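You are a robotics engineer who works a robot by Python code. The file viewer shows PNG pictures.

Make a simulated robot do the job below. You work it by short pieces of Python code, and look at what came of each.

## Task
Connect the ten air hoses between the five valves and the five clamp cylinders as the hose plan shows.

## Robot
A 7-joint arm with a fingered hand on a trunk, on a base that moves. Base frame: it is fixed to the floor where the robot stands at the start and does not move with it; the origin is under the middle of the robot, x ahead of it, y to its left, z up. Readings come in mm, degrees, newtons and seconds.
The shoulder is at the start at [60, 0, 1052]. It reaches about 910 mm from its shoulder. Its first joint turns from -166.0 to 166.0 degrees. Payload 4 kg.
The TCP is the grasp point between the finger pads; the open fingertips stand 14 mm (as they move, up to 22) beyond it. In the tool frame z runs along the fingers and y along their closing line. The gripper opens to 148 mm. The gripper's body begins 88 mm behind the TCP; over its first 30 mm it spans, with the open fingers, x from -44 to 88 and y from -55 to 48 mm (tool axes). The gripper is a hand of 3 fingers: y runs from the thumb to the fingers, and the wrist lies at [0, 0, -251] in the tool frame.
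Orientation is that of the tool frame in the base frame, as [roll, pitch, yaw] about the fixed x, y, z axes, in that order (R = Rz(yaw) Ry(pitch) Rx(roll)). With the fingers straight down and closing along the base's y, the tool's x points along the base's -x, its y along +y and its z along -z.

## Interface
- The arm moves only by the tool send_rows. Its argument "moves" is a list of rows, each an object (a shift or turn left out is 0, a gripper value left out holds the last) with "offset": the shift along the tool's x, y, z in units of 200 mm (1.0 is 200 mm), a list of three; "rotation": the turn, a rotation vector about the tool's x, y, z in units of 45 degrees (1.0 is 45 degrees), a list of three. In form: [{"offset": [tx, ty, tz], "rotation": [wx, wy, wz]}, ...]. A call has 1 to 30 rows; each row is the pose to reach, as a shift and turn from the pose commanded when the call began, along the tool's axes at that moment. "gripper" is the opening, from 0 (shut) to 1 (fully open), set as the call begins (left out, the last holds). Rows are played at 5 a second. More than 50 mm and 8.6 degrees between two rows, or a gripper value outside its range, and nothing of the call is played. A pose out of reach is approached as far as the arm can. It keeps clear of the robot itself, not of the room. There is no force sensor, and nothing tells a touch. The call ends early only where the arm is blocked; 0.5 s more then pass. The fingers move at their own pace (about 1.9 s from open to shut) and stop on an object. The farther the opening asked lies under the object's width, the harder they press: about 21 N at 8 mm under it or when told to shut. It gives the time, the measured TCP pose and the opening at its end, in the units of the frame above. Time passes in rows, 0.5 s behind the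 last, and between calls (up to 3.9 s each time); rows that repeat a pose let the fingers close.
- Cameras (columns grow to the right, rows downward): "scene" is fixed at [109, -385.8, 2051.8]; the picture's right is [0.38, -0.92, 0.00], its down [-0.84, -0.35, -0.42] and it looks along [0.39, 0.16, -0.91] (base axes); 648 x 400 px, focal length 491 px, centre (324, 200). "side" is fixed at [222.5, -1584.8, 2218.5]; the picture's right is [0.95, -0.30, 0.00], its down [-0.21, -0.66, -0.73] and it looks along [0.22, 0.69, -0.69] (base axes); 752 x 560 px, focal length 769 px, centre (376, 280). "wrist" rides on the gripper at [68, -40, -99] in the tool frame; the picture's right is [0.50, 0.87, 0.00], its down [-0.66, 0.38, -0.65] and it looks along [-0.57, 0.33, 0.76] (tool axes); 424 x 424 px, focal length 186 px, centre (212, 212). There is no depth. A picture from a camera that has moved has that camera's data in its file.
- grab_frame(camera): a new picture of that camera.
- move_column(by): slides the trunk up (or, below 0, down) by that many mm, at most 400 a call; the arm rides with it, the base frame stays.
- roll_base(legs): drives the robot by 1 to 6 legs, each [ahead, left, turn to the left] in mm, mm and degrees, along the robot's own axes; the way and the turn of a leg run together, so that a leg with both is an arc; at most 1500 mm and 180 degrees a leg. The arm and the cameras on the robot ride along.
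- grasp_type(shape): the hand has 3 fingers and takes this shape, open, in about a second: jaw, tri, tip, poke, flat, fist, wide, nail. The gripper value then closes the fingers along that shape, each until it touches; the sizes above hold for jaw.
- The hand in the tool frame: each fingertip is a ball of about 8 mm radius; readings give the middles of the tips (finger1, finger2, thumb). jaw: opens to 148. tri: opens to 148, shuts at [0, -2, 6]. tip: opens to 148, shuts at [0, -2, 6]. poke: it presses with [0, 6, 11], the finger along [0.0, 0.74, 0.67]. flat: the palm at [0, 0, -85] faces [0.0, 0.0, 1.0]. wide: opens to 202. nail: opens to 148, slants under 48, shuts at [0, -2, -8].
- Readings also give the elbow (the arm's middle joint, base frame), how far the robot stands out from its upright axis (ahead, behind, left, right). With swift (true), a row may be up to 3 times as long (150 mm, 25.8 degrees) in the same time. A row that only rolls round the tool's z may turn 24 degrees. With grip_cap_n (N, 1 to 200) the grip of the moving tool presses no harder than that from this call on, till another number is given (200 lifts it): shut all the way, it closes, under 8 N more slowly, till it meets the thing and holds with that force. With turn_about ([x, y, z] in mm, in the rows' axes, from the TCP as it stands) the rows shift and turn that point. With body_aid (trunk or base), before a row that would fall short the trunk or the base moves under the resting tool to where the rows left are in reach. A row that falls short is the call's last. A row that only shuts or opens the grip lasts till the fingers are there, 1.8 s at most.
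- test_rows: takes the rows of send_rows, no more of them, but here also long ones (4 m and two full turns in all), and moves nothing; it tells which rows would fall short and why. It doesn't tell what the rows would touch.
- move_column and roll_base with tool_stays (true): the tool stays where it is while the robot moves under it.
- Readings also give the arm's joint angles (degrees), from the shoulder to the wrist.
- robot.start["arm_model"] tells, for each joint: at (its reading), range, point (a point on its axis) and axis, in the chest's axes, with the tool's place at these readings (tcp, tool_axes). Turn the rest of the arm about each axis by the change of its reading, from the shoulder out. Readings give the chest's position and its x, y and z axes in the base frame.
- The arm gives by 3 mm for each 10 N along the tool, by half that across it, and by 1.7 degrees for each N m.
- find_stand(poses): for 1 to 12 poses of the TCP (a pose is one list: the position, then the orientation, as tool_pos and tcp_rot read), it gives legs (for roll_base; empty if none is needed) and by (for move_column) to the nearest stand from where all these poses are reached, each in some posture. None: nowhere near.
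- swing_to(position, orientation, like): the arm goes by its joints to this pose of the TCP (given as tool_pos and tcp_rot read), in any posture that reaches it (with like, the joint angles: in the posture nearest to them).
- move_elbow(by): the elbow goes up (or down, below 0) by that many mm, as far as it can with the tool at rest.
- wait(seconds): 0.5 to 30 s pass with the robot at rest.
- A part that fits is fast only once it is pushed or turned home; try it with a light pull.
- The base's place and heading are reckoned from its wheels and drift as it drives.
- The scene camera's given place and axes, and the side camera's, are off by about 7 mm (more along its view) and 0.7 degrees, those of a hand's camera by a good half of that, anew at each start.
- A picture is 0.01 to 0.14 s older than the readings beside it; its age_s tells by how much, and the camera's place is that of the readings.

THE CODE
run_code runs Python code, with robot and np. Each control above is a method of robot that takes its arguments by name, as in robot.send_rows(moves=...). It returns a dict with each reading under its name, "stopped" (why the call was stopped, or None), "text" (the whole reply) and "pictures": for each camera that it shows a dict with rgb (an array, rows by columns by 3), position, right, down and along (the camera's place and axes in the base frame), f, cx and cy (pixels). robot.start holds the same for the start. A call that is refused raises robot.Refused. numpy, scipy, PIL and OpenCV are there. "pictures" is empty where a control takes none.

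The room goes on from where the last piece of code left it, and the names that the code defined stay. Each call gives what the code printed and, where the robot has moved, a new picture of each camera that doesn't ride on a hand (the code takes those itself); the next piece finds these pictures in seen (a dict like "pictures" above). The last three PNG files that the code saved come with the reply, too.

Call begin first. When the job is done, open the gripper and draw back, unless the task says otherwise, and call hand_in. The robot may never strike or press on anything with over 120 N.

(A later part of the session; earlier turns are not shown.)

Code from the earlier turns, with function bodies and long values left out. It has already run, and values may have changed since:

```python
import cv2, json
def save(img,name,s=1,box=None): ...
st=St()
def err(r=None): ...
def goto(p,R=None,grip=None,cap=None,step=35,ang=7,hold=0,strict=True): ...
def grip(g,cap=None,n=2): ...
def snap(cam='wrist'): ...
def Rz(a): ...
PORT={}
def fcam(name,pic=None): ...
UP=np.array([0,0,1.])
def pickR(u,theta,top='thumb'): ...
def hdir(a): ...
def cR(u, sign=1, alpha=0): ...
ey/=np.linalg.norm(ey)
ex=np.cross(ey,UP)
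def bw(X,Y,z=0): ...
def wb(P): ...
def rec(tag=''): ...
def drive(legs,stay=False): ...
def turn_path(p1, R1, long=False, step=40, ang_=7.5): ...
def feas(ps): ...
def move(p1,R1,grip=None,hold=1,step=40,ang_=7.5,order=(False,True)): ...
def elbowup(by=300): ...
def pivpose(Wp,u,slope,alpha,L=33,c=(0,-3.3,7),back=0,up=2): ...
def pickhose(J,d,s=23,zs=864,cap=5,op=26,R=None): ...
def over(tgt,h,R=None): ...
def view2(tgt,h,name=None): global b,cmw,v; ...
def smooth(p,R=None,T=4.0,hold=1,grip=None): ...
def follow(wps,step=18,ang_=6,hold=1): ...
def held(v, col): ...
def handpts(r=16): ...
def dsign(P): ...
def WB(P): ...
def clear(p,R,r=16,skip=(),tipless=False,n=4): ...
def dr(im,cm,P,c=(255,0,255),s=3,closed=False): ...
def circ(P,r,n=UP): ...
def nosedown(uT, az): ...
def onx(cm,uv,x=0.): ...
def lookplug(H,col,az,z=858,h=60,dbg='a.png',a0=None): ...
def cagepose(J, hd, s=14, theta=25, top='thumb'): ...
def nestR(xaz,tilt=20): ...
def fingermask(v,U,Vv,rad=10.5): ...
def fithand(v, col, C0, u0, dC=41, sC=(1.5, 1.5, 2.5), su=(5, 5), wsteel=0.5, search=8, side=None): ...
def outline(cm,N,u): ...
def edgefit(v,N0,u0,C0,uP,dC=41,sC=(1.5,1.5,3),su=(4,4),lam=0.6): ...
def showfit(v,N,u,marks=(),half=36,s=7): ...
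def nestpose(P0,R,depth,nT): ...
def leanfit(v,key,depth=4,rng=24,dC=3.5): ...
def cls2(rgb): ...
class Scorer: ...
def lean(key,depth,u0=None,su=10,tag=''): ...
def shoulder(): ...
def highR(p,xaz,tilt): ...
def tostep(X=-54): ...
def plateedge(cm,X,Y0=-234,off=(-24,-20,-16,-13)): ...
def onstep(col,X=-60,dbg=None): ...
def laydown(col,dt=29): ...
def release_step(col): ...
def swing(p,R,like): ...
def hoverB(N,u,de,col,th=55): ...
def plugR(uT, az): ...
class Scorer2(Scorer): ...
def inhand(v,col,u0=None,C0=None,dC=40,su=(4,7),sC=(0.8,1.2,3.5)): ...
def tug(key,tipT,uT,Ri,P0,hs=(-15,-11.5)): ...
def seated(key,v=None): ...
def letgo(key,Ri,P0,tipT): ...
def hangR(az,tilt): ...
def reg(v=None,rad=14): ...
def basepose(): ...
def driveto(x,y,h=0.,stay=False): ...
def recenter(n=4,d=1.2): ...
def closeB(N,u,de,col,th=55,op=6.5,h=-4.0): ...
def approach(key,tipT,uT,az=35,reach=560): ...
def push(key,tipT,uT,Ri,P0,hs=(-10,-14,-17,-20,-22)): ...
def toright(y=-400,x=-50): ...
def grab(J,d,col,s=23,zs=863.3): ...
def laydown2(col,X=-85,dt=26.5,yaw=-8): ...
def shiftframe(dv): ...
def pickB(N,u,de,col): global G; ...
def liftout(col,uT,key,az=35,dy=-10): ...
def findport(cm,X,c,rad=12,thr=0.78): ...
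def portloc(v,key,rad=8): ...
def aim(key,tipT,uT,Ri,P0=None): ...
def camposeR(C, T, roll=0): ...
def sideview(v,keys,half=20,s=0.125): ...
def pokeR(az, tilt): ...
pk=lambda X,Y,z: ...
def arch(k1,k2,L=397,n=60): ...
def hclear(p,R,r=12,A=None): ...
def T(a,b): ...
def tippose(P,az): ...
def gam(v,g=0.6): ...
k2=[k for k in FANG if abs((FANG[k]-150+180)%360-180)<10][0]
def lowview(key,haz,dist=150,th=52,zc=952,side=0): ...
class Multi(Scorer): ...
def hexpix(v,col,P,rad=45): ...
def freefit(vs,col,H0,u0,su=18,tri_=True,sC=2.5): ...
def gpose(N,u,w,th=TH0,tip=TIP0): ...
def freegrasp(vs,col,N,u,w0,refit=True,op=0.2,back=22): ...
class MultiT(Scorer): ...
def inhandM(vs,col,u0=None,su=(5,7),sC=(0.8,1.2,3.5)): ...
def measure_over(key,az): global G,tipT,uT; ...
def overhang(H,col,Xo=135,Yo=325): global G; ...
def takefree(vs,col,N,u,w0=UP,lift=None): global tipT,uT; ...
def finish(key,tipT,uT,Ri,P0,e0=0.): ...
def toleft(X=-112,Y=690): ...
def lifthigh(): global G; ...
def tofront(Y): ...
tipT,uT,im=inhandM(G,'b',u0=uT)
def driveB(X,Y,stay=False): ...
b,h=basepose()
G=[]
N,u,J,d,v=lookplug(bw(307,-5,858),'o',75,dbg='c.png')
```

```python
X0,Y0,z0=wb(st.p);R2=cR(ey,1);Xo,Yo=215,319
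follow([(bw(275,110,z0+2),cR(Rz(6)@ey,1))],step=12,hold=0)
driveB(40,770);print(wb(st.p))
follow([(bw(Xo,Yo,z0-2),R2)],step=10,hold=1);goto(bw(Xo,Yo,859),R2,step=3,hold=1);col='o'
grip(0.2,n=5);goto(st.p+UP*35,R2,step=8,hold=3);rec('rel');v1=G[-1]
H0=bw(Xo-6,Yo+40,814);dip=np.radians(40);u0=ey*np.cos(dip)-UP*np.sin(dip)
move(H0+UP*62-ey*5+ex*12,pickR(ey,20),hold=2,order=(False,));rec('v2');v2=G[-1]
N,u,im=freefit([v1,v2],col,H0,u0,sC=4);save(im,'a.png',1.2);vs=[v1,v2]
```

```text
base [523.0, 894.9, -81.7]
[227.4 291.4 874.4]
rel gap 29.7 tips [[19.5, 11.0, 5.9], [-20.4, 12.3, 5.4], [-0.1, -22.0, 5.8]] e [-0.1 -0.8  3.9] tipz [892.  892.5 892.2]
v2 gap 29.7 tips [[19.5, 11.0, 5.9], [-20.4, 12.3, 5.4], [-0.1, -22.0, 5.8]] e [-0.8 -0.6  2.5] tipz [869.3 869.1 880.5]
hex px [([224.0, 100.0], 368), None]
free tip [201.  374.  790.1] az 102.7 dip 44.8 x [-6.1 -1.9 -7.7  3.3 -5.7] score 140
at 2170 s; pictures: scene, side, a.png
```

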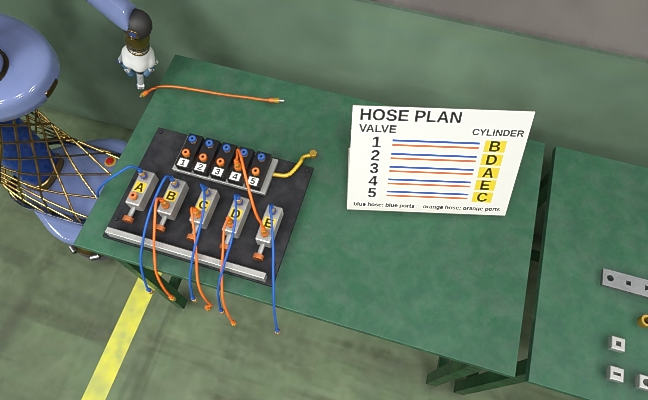

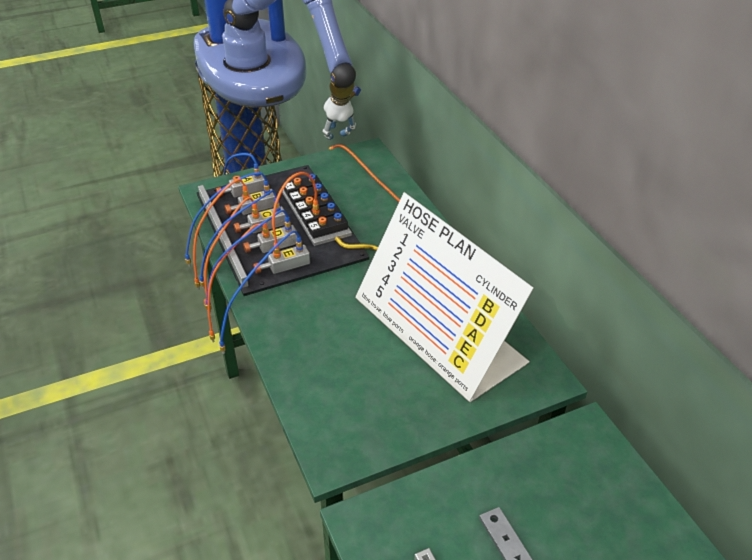

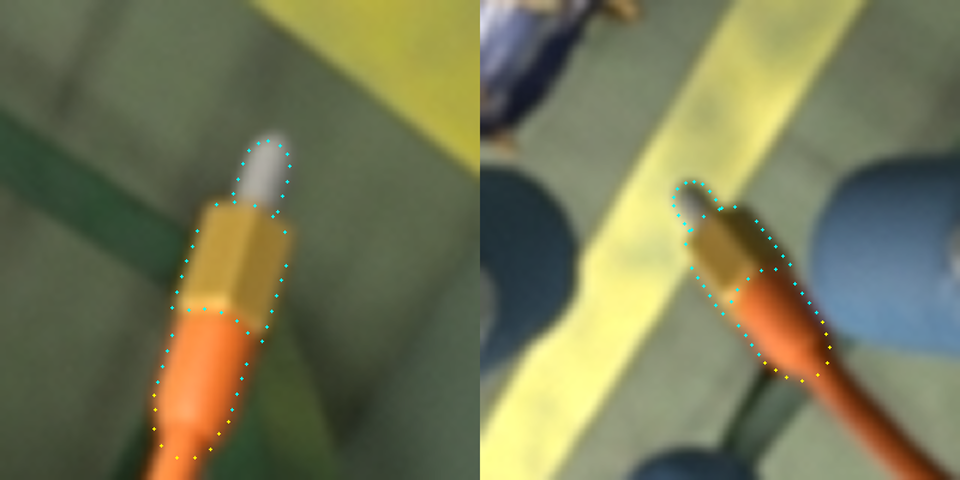

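```python
takefree(vs,'o',N,u)
```

```text
free tip [201. 374. 790.] az 102.6 dip 44.9 x [ 0.  -0.  -0.1 -0.  -0.1] score 142
[203.4 351.2 818.9] [('bench', -0.4), ('plate', 100.2)]
near gap 29.7 tips [[19.5, 11.0, 5.9], [-20.4, 12.3, 5.4], [-0.1, -22.0, 5.8]] e [-1.2  1.   3.7] tipz [830.  830.3 837.1]
free tip [201.  374.  789.5] az 103.1 dip 43.5 x [ 0.2 -0.3 -0.9  0.8  1.2] score 186
at gap 29.7 tips [[19.5, 11.0, 5.9], [-20.4, 12.3, 5.4], [-0.1, -22.0, 5.8]] e [-1.3 -0.1  4.8] tipz [814.2 814.6 822. ]
at [  2.7 -16.7  32.9] [0.04, -0.54, 0.84] [ 1.7 -0.5 -0.1  2.3  0.1] 72
at2 gap 29.5 tips [[19.5, 11.0, 5.9], [-20.0, 12.8, 5.7], [-0.1, -22.0, 5.8]] e [ 0.1 -0.4  3.6] tipz [813.2 813.2 821. ]
shut gap 15.0 tips [[11.0, 4.9, 3.2], [-9.7, 6.4, 3.7], [0.0, -12.5, 4.2]] e [ 0.1 -0.5  3.5] tipz [817.2 816.5 820.3]
up gap 14.9 tips [[9.3, 4.7, 4.3], [-9.7, 6.4, 3.7], [-0.7, -11.1, 3.9]] e [-1.5  0.9  2.8] tipz [865.5 865.8 869.6]
inhand tip [ -1.5 -12.6  32.9] u [0.0, -0.44, 0.9] x [-1.4 -1.6 -4.2  0.   2.1] score 50
at 2179 s; pictures: scene, side, c.png, a.png, b.png
```

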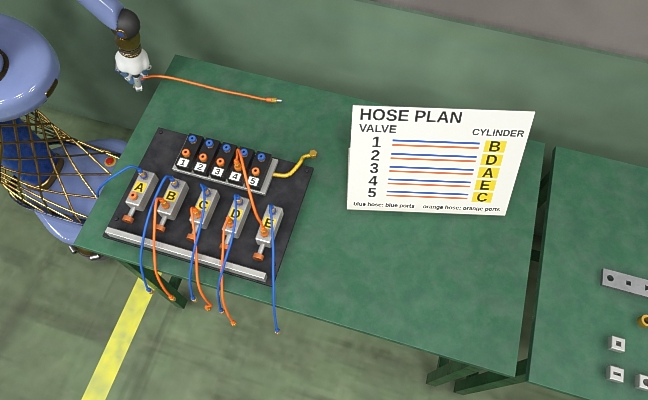

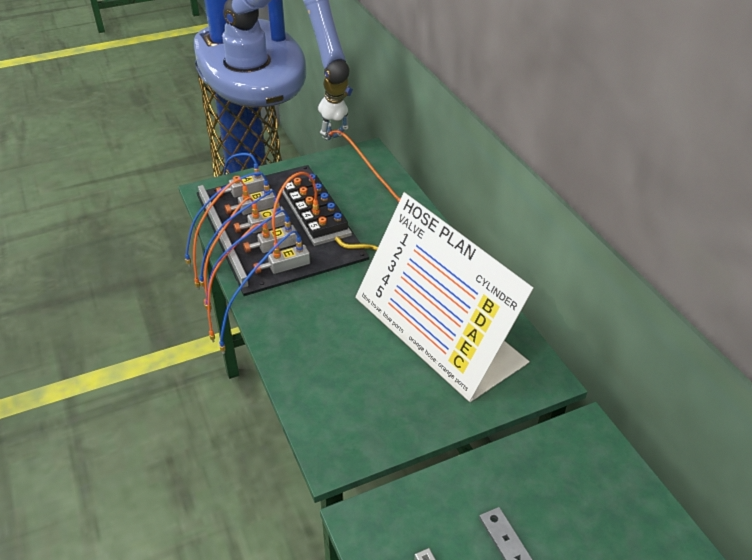

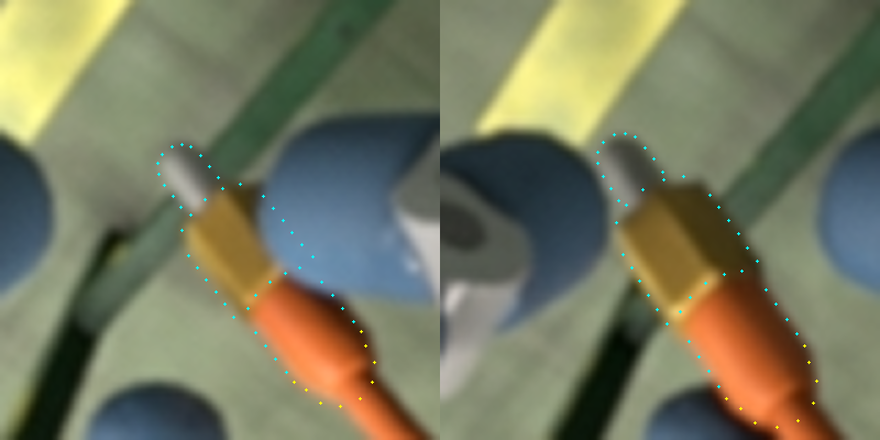

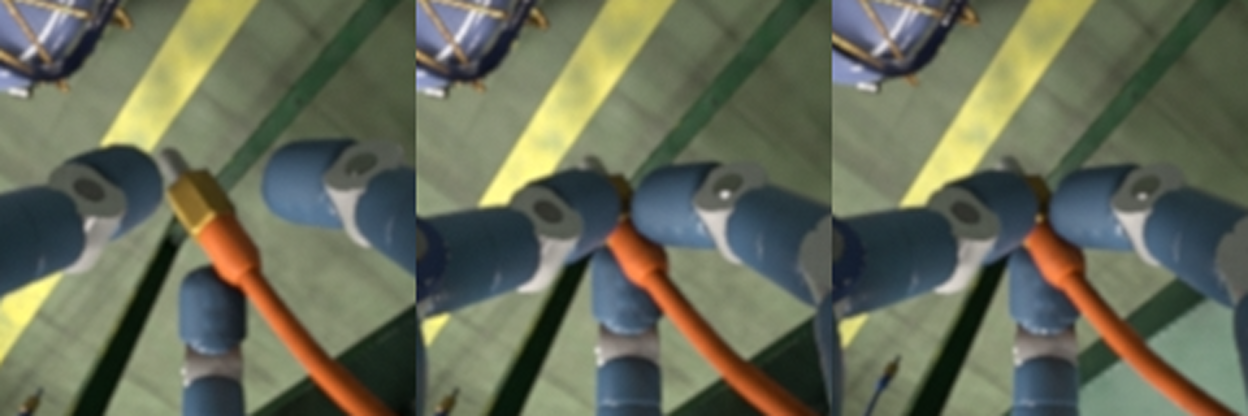

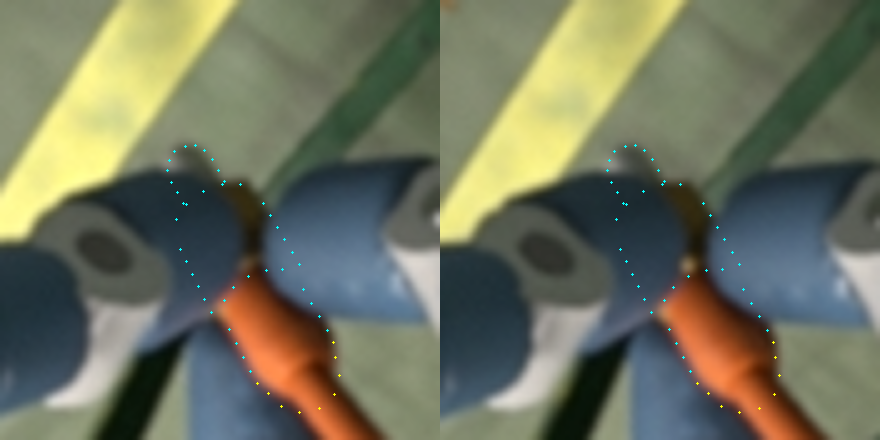

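```python
recenter()
lifthigh()
driveB(-290,750);rec('b');print(wb(st.p),st.last['joint angles'])
smooth(bw(-420,280,1345),hangR(40,26),T=3.0,hold=0);rec('c')
smooth(bw(-420,280,1090),hangR(15,26),T=2.5,hold=0);rec('d')
smooth(bw(-410,260,1080),hangR(0,26),T=1.6,hold=2);rec('e');print(st.last['joint angles'])
tipT,uT,im=inhandM(G,'o',u0=uT);save(im,'a.png')
```

```text
recenter [-1.1  0.4  4. ] [-0.28, 0.24, 0.05]
a gap 14.2 tips [[9.5, 6.5, 3.7], [-9.7, 6.4, 3.7], [-0.1, -12.6, 4.5]] e [-2.2 -1.7 -1.6] tipz [1362.9 1362.8 1353.9]
base [195.1, 815.9, -81.8]
b gap 14.9 tips [[9.5, 6.5, 3.7], [-8.6, 5.8, 4.3], [-0.1, -12.6, 4.5]] e [0. 0. 0.] tipz [1363.  1362.1 1354. ]
[-223.8  253.4 1363.5] [-37.7, 0.0, -20.1, 79.3, -16.2, 80.6, 39.1]
c gap 14.9 tips [[9.5, 6.5, 3.7], [-8.6, 5.8, 4.3], [-0.1, -12.6, 4.5]] e [0.4 0.5 2.9] tipz [1347.4 1346.6 1338.3]
d gap 14.6 tips [[9.1, 5.2, 4.0], [-8.6, 5.8, 4.3], [-0.1, -12.6, 4.5]] e [0.3 0.4 4. ] tipz [1092.7 1092.7 1084.4]
e gap 14.6 tips [[9.1, 5.2, 4.0], [-8.6, 5.8, 4.3], [-0.1, -12.6, 4.5]] e [-1.1 -0.3  3.3] tipz [1082.  1082.  1073.7]
[-24.6, 23.1, -32.6, 104.2, -16.3, 57.5, 99.5]
inhand tip [ -2.6 -10.6  35.3] u [-0.05, -0.35, 0.93] x [-1.2 -1.9 -2.8 -2.8  5.2] score 72
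at 2210 s; pictures: scene, side, a.png
```

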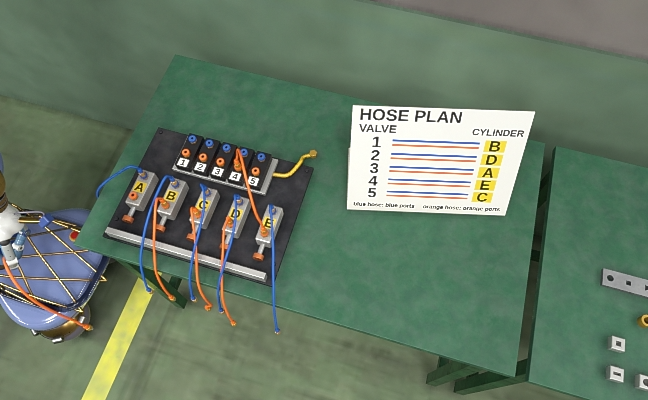

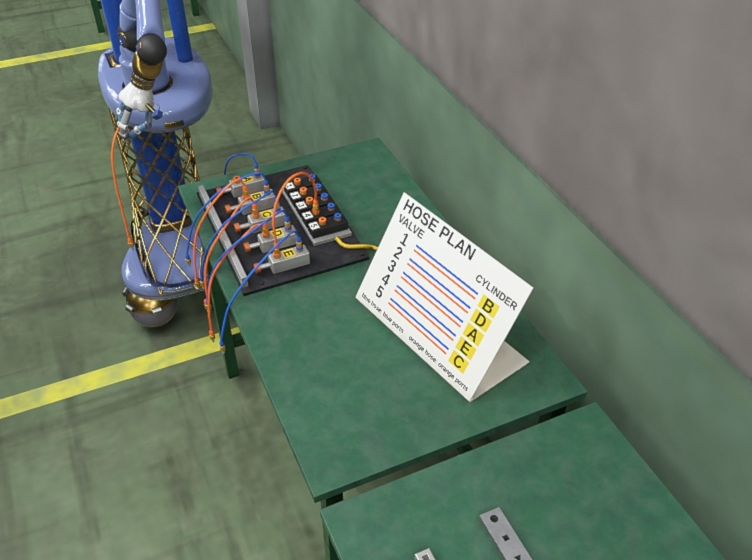

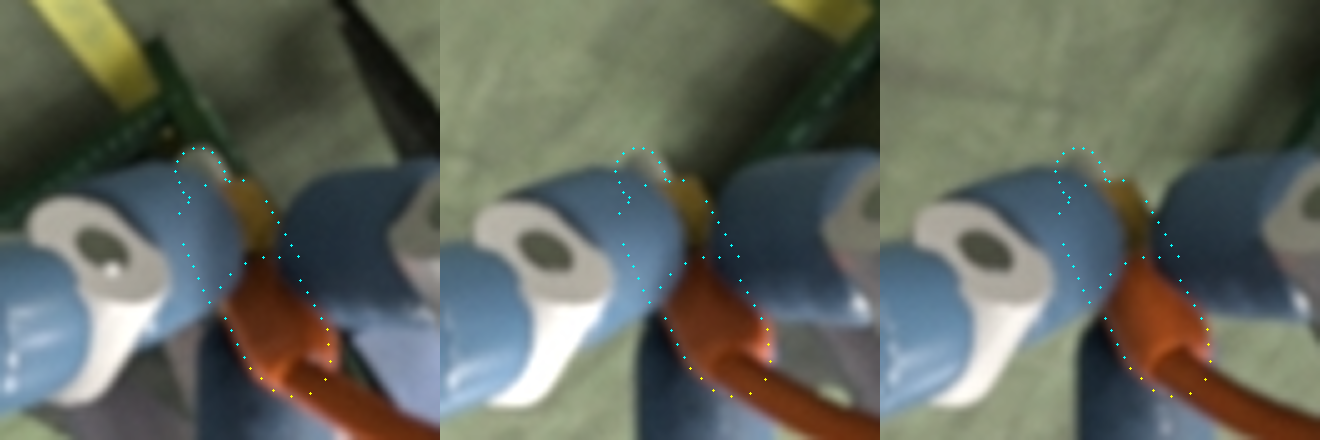

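```python
cs=fcam('scene',seen['scene']);cd=fcam('side',seen['side'])
h=T((88,328),(130,244));dY=wb(h)[1]-wb(st.p+st.R@tipT)[1];print(dY)
key='Ao';az=-18
driveB(-260,660,stay=True);recenter()
wp=[tippose(bw(-300,245,1045),-10),tippose(bw(-200,200,1030),az),tippose(bw(-160,180,990),az),tippose(PORT[key]+UP*32,az)]
for p,R in wp: print(hclear(p,R),clear(p,R,12,n=2))
follow(wp,step=12,ang_=5,hold=2);G=[];rec('near');print(st.last['joint angles'])
t2,u2,im=measure_over(key,az);save(im,'a.png')
save(G[-1]['rgb'],'b.png',2);print(portloc(G[-1],key,rad=14),PORT[key])
```

```text
[-489.4  209.9  754.3] [0.1, 0.1]
-53.35638320542279
base [232.3, 740.8, -81.6]
recenter [-1.5 -0.6  1.8] [0.03, -0.05, 0.02]
{'4o': 307} [('rail', 177.3), ('rodA', 184.2)]
{'4o': 214} [('plugAb', 127.2), ('pAo', 134.1)]
{'4o': 168} [('plugAb', 73.2), ('pAo', 91.7)]
{'4o': 158} [('plugAb', 35.8), ('pAo', 50.1)]
near gap 14.5 tips [[10.0, 3.5, 3.9], [-8.6, 5.8, 4.3], [-0.1, -12.6, 4.5]] e [ 1.7 -0.7 -0.7] tipz [982.6 982.1 975.9]
[-39.8, 37.6, -23.1, 96.7, -3.2, 60.6, 135.9]
mean err [ 1.6 -0.6  0.5]
inhand tip [-2.9 -9.8 35.7] u [-0.07, -0.32, 0.94] x [-1.2 -1.  -3.1 -1.4  1.9] score 53
(array([400.8, 280.2, 916.3]), 1) [393.4 283.8 916.3]
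at 2231 s; pictures: scene, side, a.png, b.png
```

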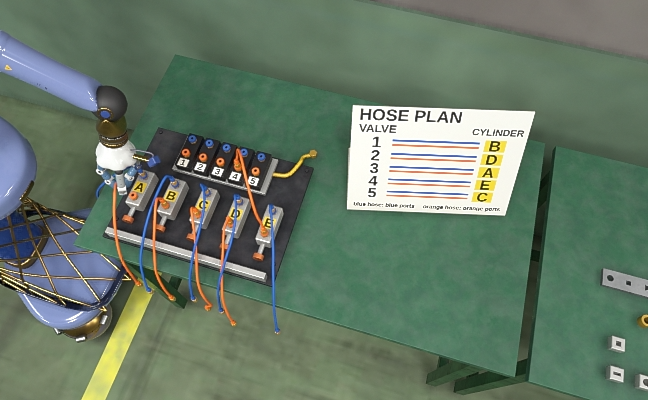

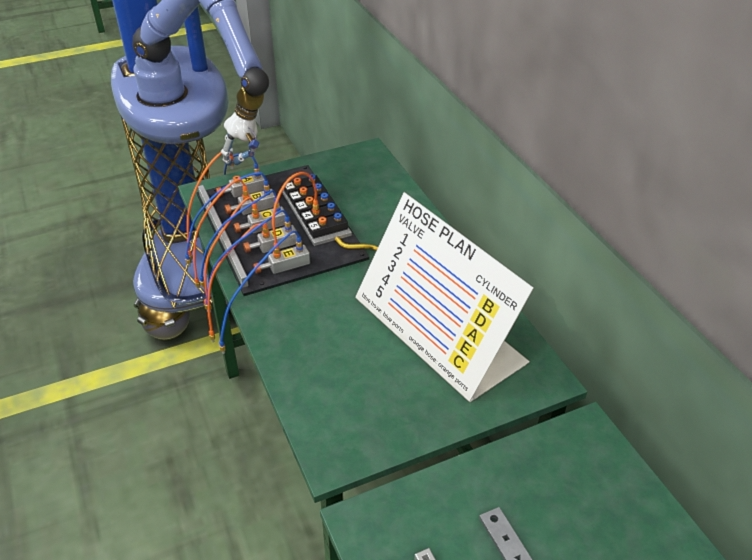

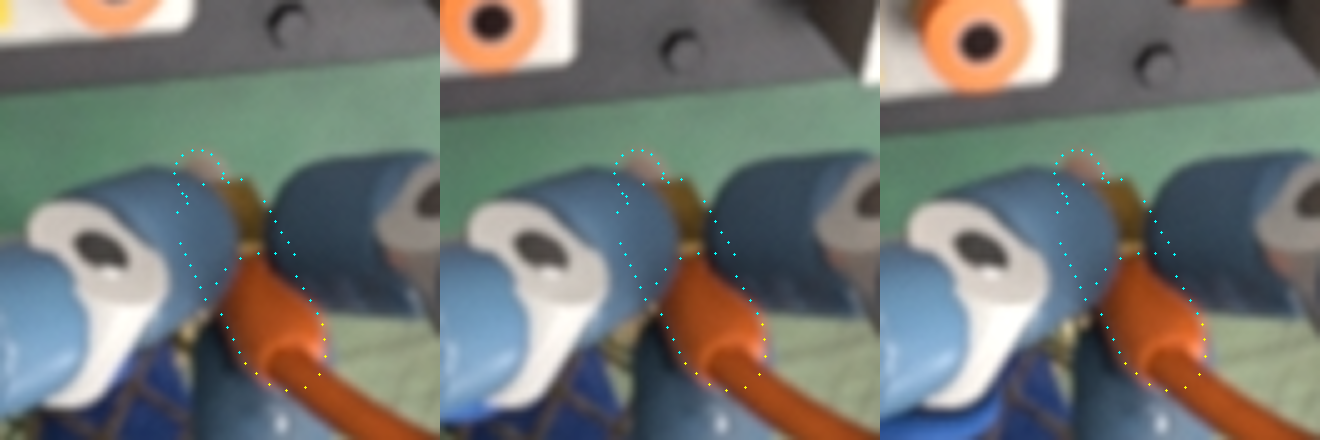

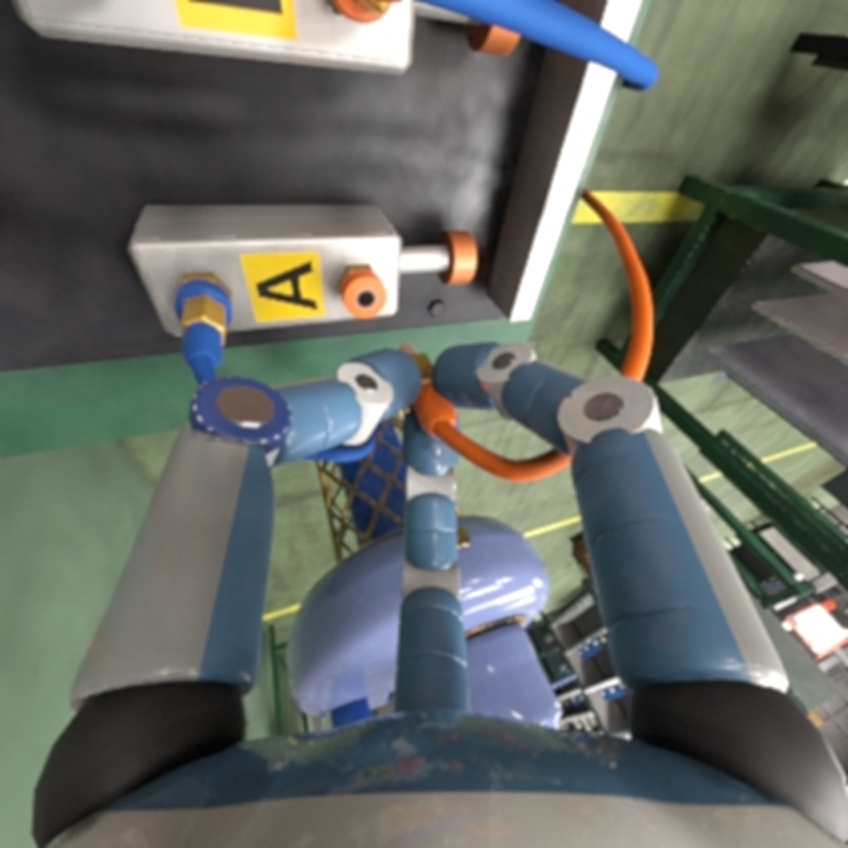

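```python
tipT,uT=t2+np.array([0.3,0.5,0]),u2;Ri=plugR(uT,az)
P0,ims=aim(key,tipT,uT,Ri);save(np.hstack([cv2.resize(i,(400,400)) for i in ims]),'b.png')
if err()[0][2]<2.5: finish(key,tipT,uT,Ri,P0,0.)
```

```text
+3 gap 14.5 tips [[10.0, 3.5, 3.9], [-8.6, 5.8, 4.3], [-0.1, -12.6, 4.5]] e [ 0.4 -0.5 -0.2] tipz [954.1 953.2 947.7]
-2 gap 14.5 tips [[10.0, 3.5, 3.9], [-8.6, 5.8, 4.3], [-0.1, -12.6, 4.5]] e [0.1 1.  0.5] tipz [949.9 948.8 943.4]
-6 gap 14.5 tips [[10.0, 3.5, 3.9], [-8.6, 5.8, 4.3], [-0.1, -12.6, 4.5]] e [ 1.4 -0.5  0.4] tipz [945.8 944.8 939.3]
cmd,lag,depth [(-10, np.float64(4.2), np.float64(5.8)), (-14, np.float64(3.7), np.float64(10.3)), (-17, np.float64(5.3), np.float64(11.7)), (-20, np.float64(5.5), np.float64(14.5)), (-22, np.float64(5.3), np.float64(16.7))] gap 14.2
-16.2 gap 14.0 tips [[10.4, 5.0, 4.2], [-9.0, 7.6, 4.9], [-0.5, -10.9, 3.4]] e [ 1.5 -0.5  0.6] tipz [936.  934.7 930.9]
-13.2 gap 14.0 tips [[9.4, 3.9, 3.8], [-8.9, 5.6, 4.5], [-0.1, -11.3, 3.2]] e [ 0.7 -0.3 -1.6] tipz [936.7 935.3 931.8]
-11.2 gap 13.3 tips [[9.4, 3.9, 3.8], [-9.2, 4.8, 3.9], [-0.1, -11.3, 3.2]] e [-0.   0.6 -0.6] tipz [939.7 938.6 934.8]
CHECK
at 2245 s; pictures: scene, side, b.png, a.png
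```

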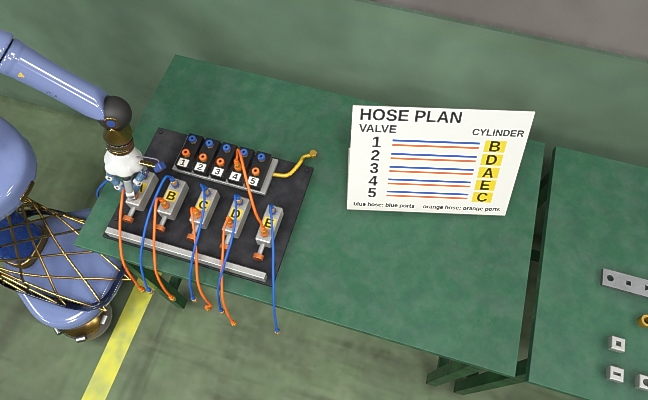

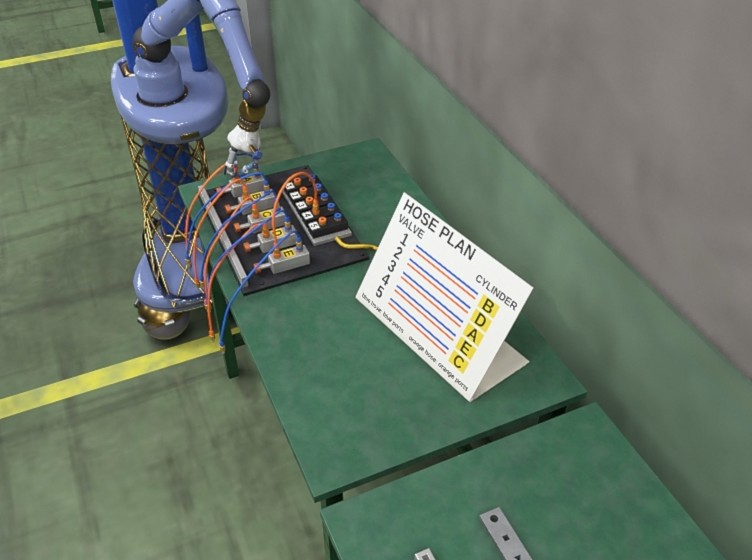

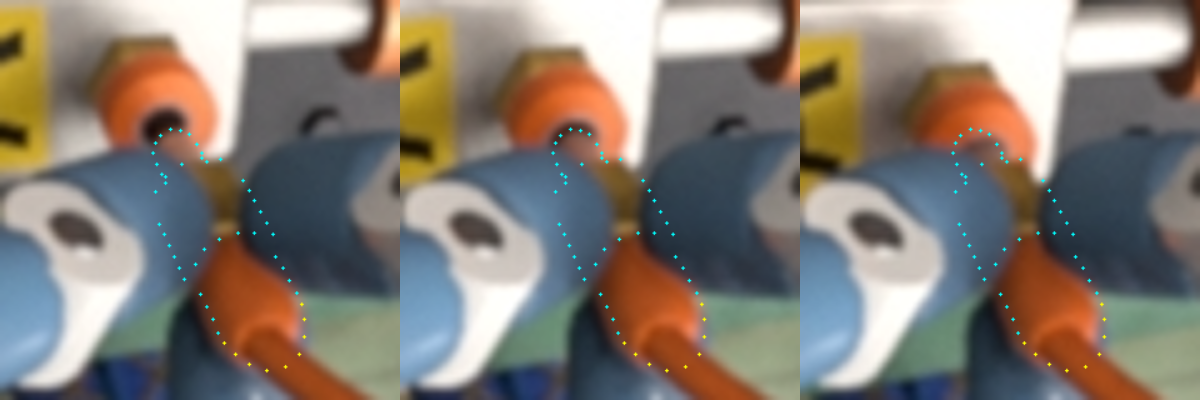

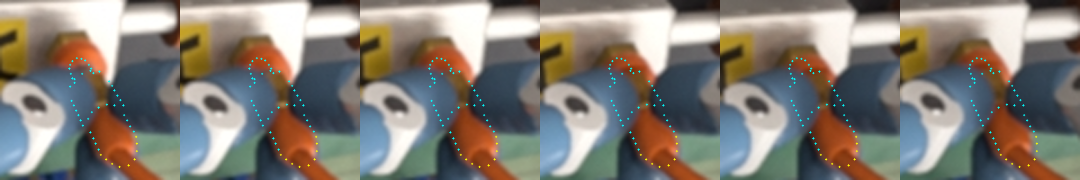

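```python
ims,D=push(key,tipT,uT,Ri,P0,hs=(-16,-20,-23,-25.5))
ims2=tug(key,tipT,uT,Ri,P0,hs=(-19,-16,-14))
save(np.hstack([cv2.resize(i,(200,200)) for i in ims+ims2]),'a.png')
```

```text
high force
cmd,lag,depth [(-16, np.float64(2.3), np.float64(13.7)), (-20, np.float64(5.3), np.float64(14.7)), (-23, np.float64(6.4), np.float64(16.6)), (-25.5, np.float64(8.4), np.float64(17.1))] gap 14.5
-19 gap 14.6 tips [[9.8, 5.9, 3.5], [-7.4, 7.2, 4.3], [-0.1, -9.9, 2.8]] e [0.3 0.7 1.3] tipz [934.8 933.2 929.7]
-16 gap 14.1 tips [[9.8, 5.9, 3.5], [-9.3, 6.8, 3.8], [-0.5, -11.7, 3.1]] e [ 0.2 -0.3 -0.2] tipz [936.3 934.9 930.3]
-14 gap 14.0 tips [[9.8, 5.9, 3.5], [-9.3, 6.8, 3.8], [-0.5, -11.7, 3.1]] e [ 0.2 -0.5 -1.9] tipz [936.6 935.2 930.6]
at 2251 s; pictures: scene, side, a.png
```

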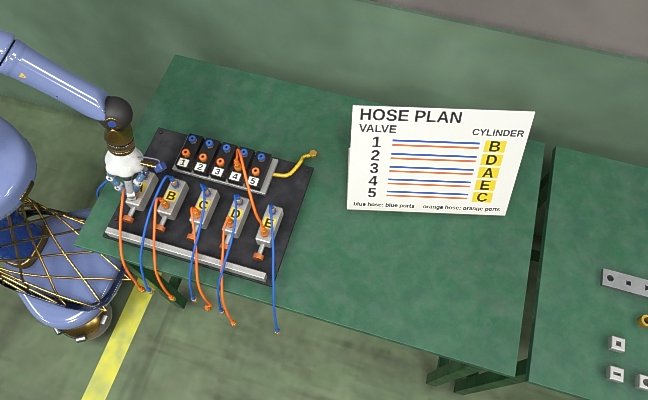

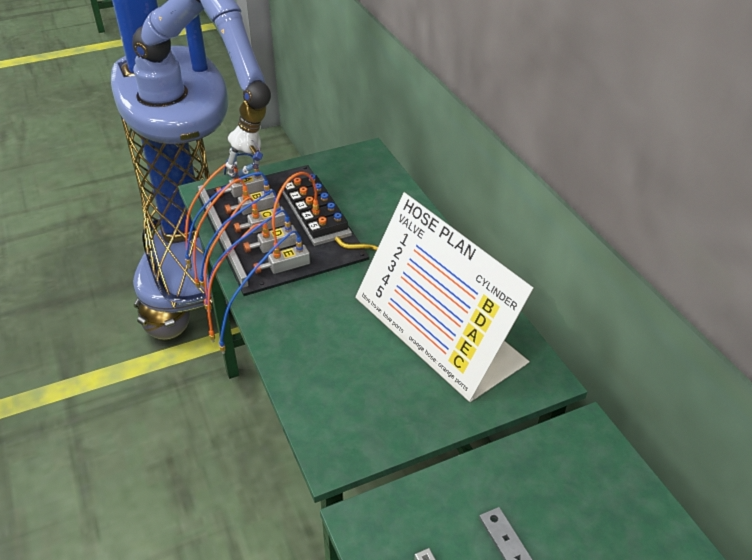

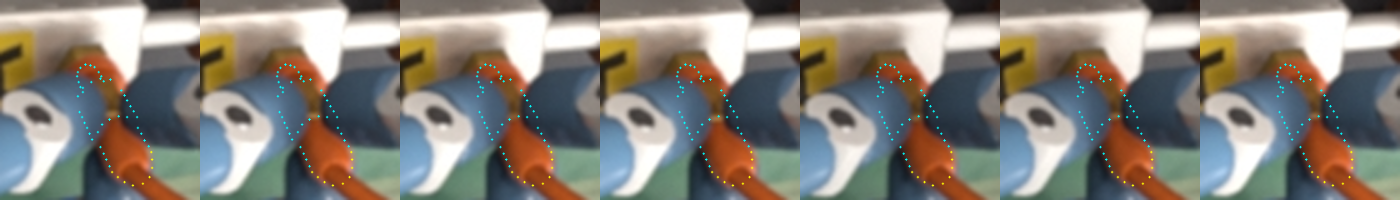

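```python
ims,D=push(key,tipT,uT,Ri,P0,hs=(-19,-23))
im=letgo(key,Ri,P0-UP*1,tipT);save(im,'c.png',2)
goto(st.p+UP*60,st.R,step=20,hold=0)
# low view from the free rear-left corner of the plate
for haz in(-130,-140,-150):
    p,R=lowview('Ab',haz,175,zc=945,side=0);print(haz,wb(p),clear(p,R,20,n=3),feas(turn_path(p+UP*110,R)))
```

```text
cmd,lag,depth [(-19, np.float64(2.5), np.float64(16.5)), (-23, np.float64(5.7), np.float64(17.3))] gap 14.7
seated depth 14.9 score 37 0
-130 [-59.3 212.6 946.2] [('plugAb', 15.4), ('cylA', 33.4), ('pAb', 36.7)] (True, 'every row is in reach')
-140 [-54.1 205.9 946.2] [('plugAb', 15.6), ('cylA', 32.5), ('pAb', 36.2)] (True, 'every row is in reach')
-150 [-50.2 198.4 946.2] [('plugAb', 16.2), ('cylA', 32.7), ('pAb', 36.2)] (True, 'every row is in reach')
at 2260 s; pictures: scene, side, c.png
```

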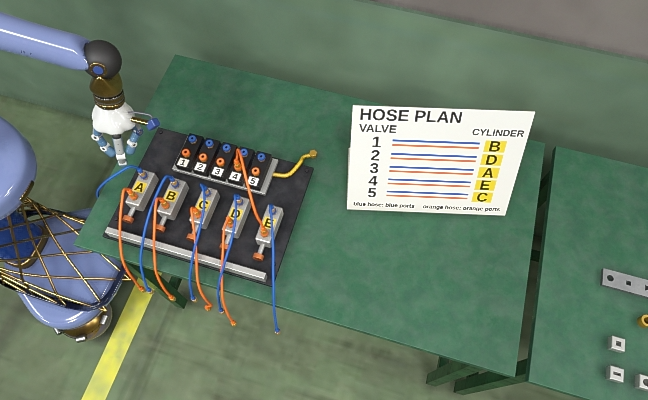

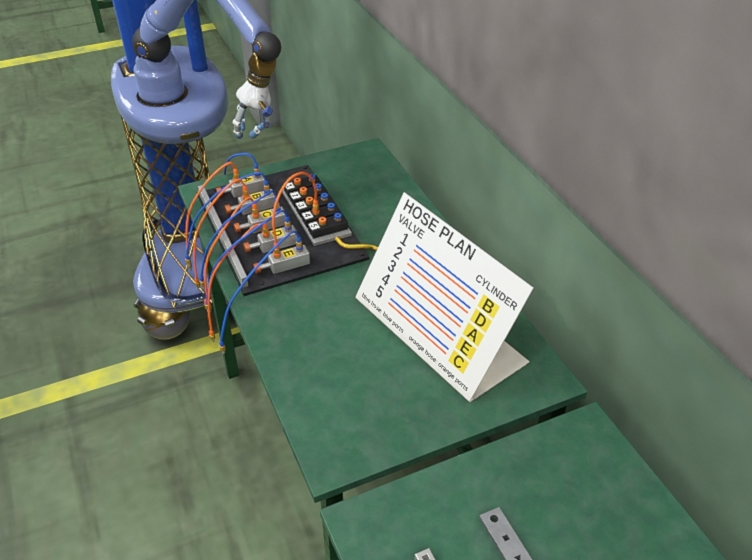

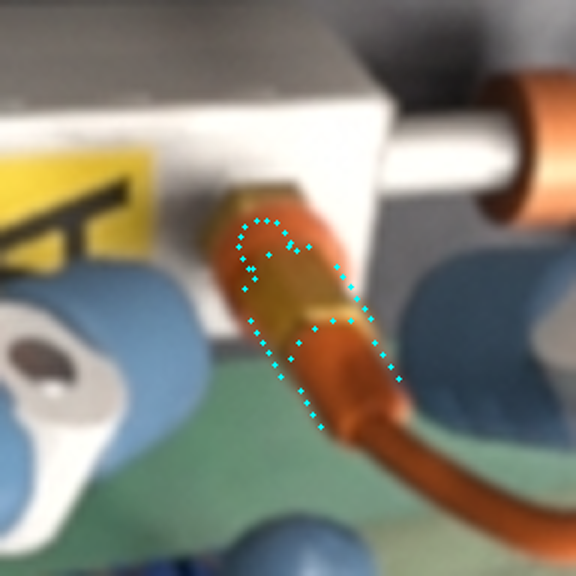

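```python
p,R=lowview('Ab',-165,165,zc=950,side=35);print(wb(p),clear(p,R,20,n=3))
move(p+UP*130+ex*20,R,grip=0.17,hold=0,order=(False,));goto(p,R,step=12,hold=2);G=[];rec('low')
save(G[-1]['rgb'],'b.png',2);save(sideview(gam(G[-1],0.7),['Ab','Ao','Bb','Bo']),'a.png',1);print(st.last['joint angles'])
```

```text
[-51.7 150.1 951.2] [('p1o', 24.3), ('plugAb', 26.7), ('valves', 29.1)]
low gap 24.3 tips [[18.0, 9.8, 5.4], [-17.6, 10.3, 5.7], [0.7, -20.1, 6.2]] e [-0.8 -1.4  0.4] tipz [939.9 964.1 939.3]
[-49.7, 63.5, -11.5, 65.4, -31.2, 85.1, 75.7]
at 2267 s; pictures: scene, side, b.png, a.png
```

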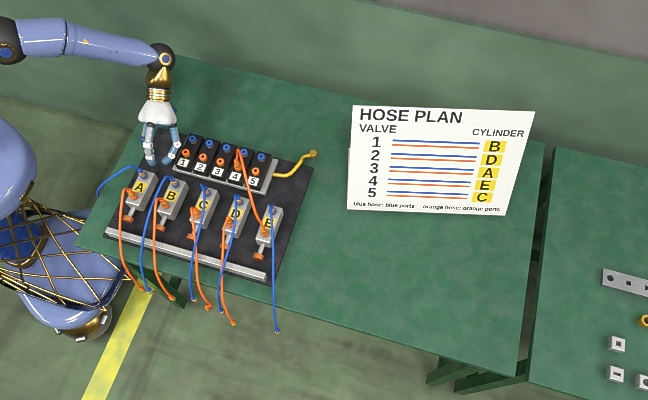

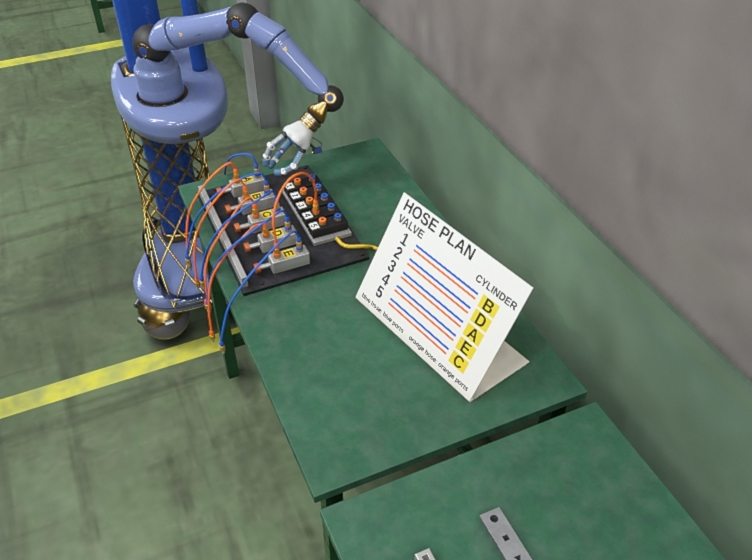

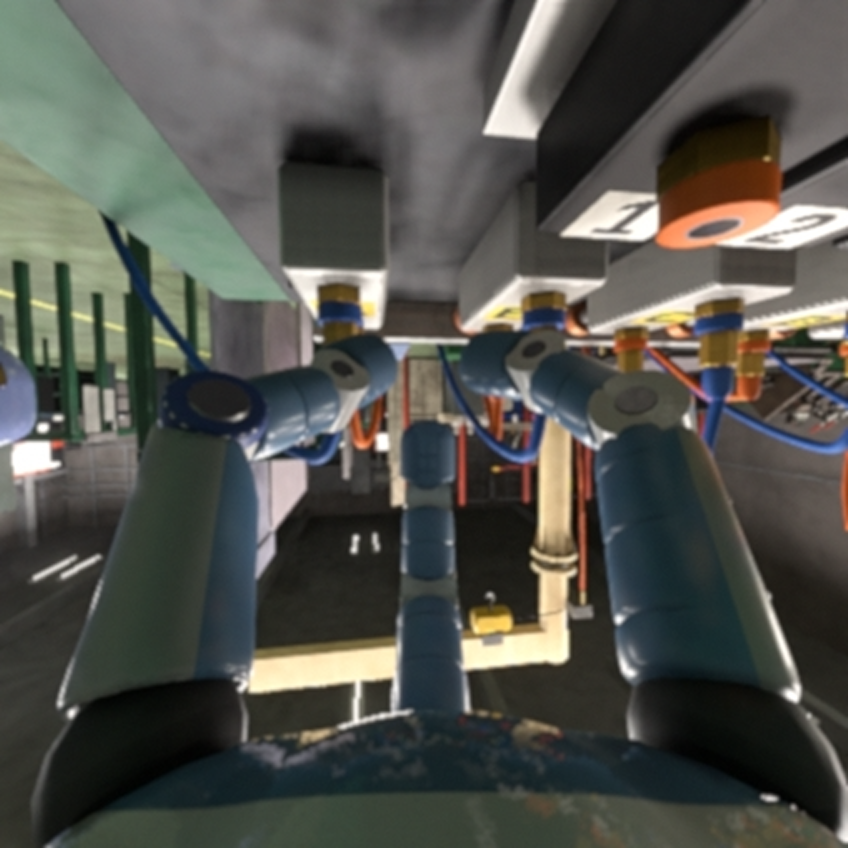

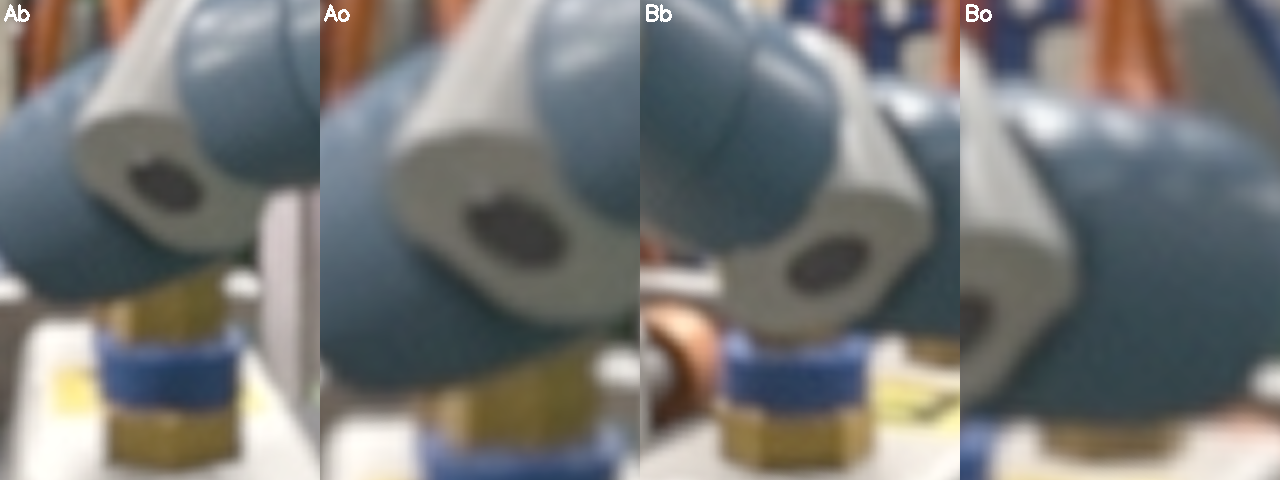

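```python
def campose(X,Y,z,haz,th=68):
    R=pickR(hdir(haz),th,k2);return bw(X,Y,z)-R@np.array([68,-40,-99.]),R
G=[]
for X,Y in((60,165),(50,225)):
    p,R=campose(X,Y,948,-165 if Y<200 else -152);print(wb(p),clear(p,R,20,n=3));goto(p,R,step=12,hold=2);rec('low')
save(np.hstack([g['rgb'] for g in G]),'b.png',1.5);save(np.vstack([sideview(gam(g,0.7),['Ab','Ao','Bb','Bo','Cb']) for g in G]),'a.png',0.85)
```

```text
[-60.  146.7 984.1] [('plugAb', 25.9), ('valves', 34.5), ('plugBb', 41.0)]
low gap 24.3 tips [[18.0, 9.8, 5.4], [-17.6, 10.3, 5.7], [0.7, -20.1, 6.2]] e [ 0.2 -0.8  1. ] tipz [ 973.2 1001.9  972.9]
[-62.7 180.1 984.1] [('plugAb', 21.6), ('pAb', 50.0), ('p1o', 61.1)]
low gap 24.3 tips [[18.0, 9.8, 5.4], [-17.6, 10.3, 5.7], [0.7, -20.1, 6.2]] e [1.5 1.3 0.2] tipz [ 972.4 1001.1  972. ]
at 2269 s; pictures: scene, side, b.png, a.png
```

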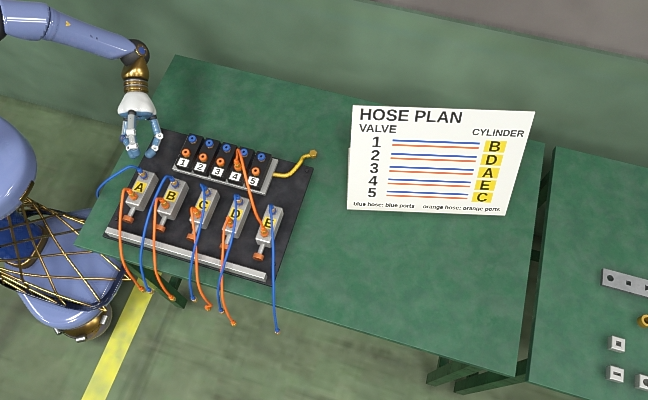

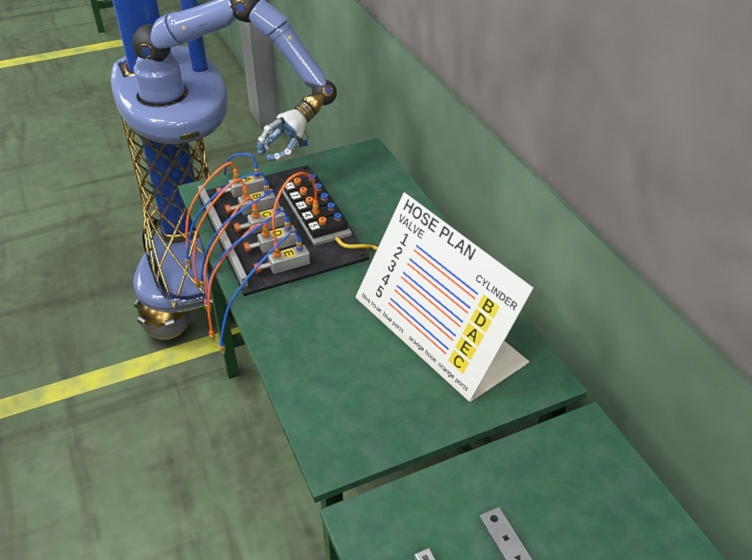

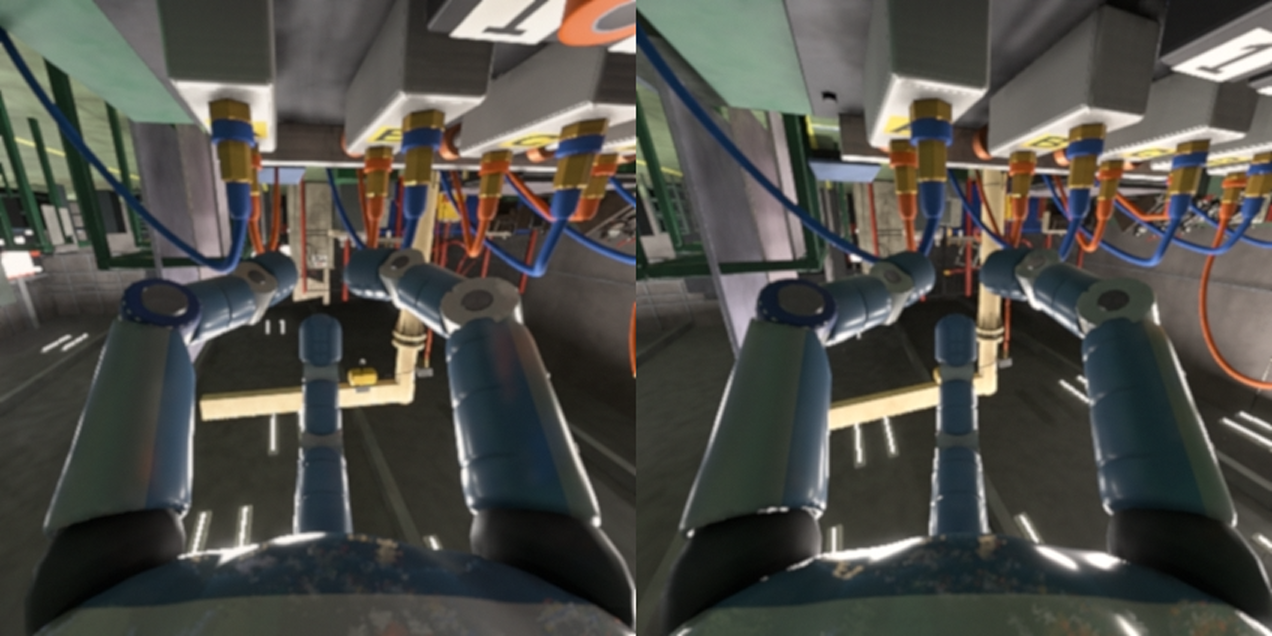

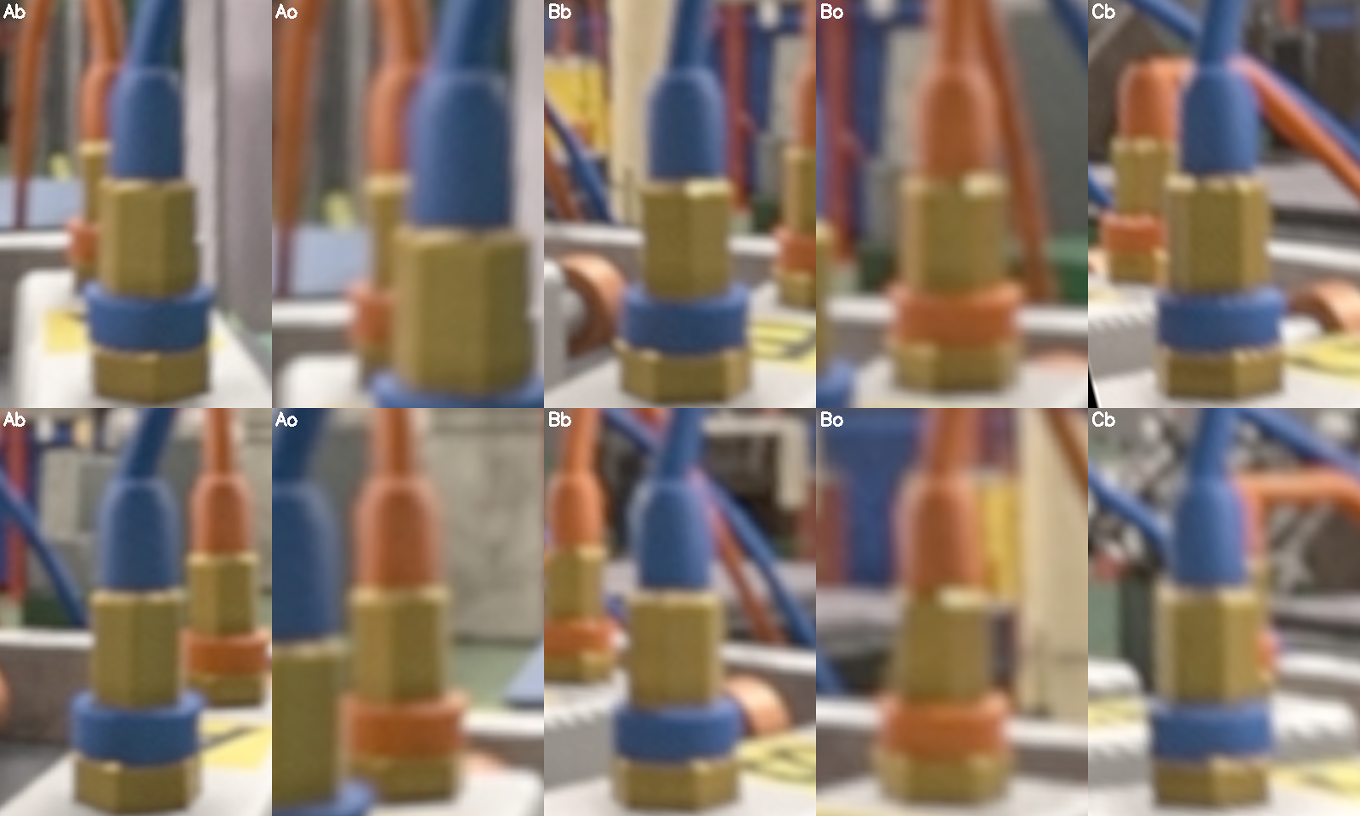

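```python
goto(st.p+UP*130+ex*30,st.R,step=25,hold=0)
b,h=basepose();move(b+hdir(h)*470+UP*1220,cR(hdir(h+90),1),hold=0);print(st.last['joint angles'])
driveB(-930,680);drive([[0,0,90.]]);driveB(-960,0)
b,h=basepose();print(wb(b),h,wb(st.p),st.last['joint angles'])
```

```text
[-21.0, 8.7, -24.8, 90.8, 4.0, 81.3, -4.5]
base [-400.3, 664.7, -82.3]
base [-402.2, 663.4, 6.1]
base [-352.8, 11.8, 6.6]
[-954.2   30.1    0. ] 4.987429774346668 [-485.5   15.6 1220. ] [-21.1, 8.7, -24.8, 90.8, 3.9, 81.2, -4.3]
at 2287 s; pictures: scene, side
```

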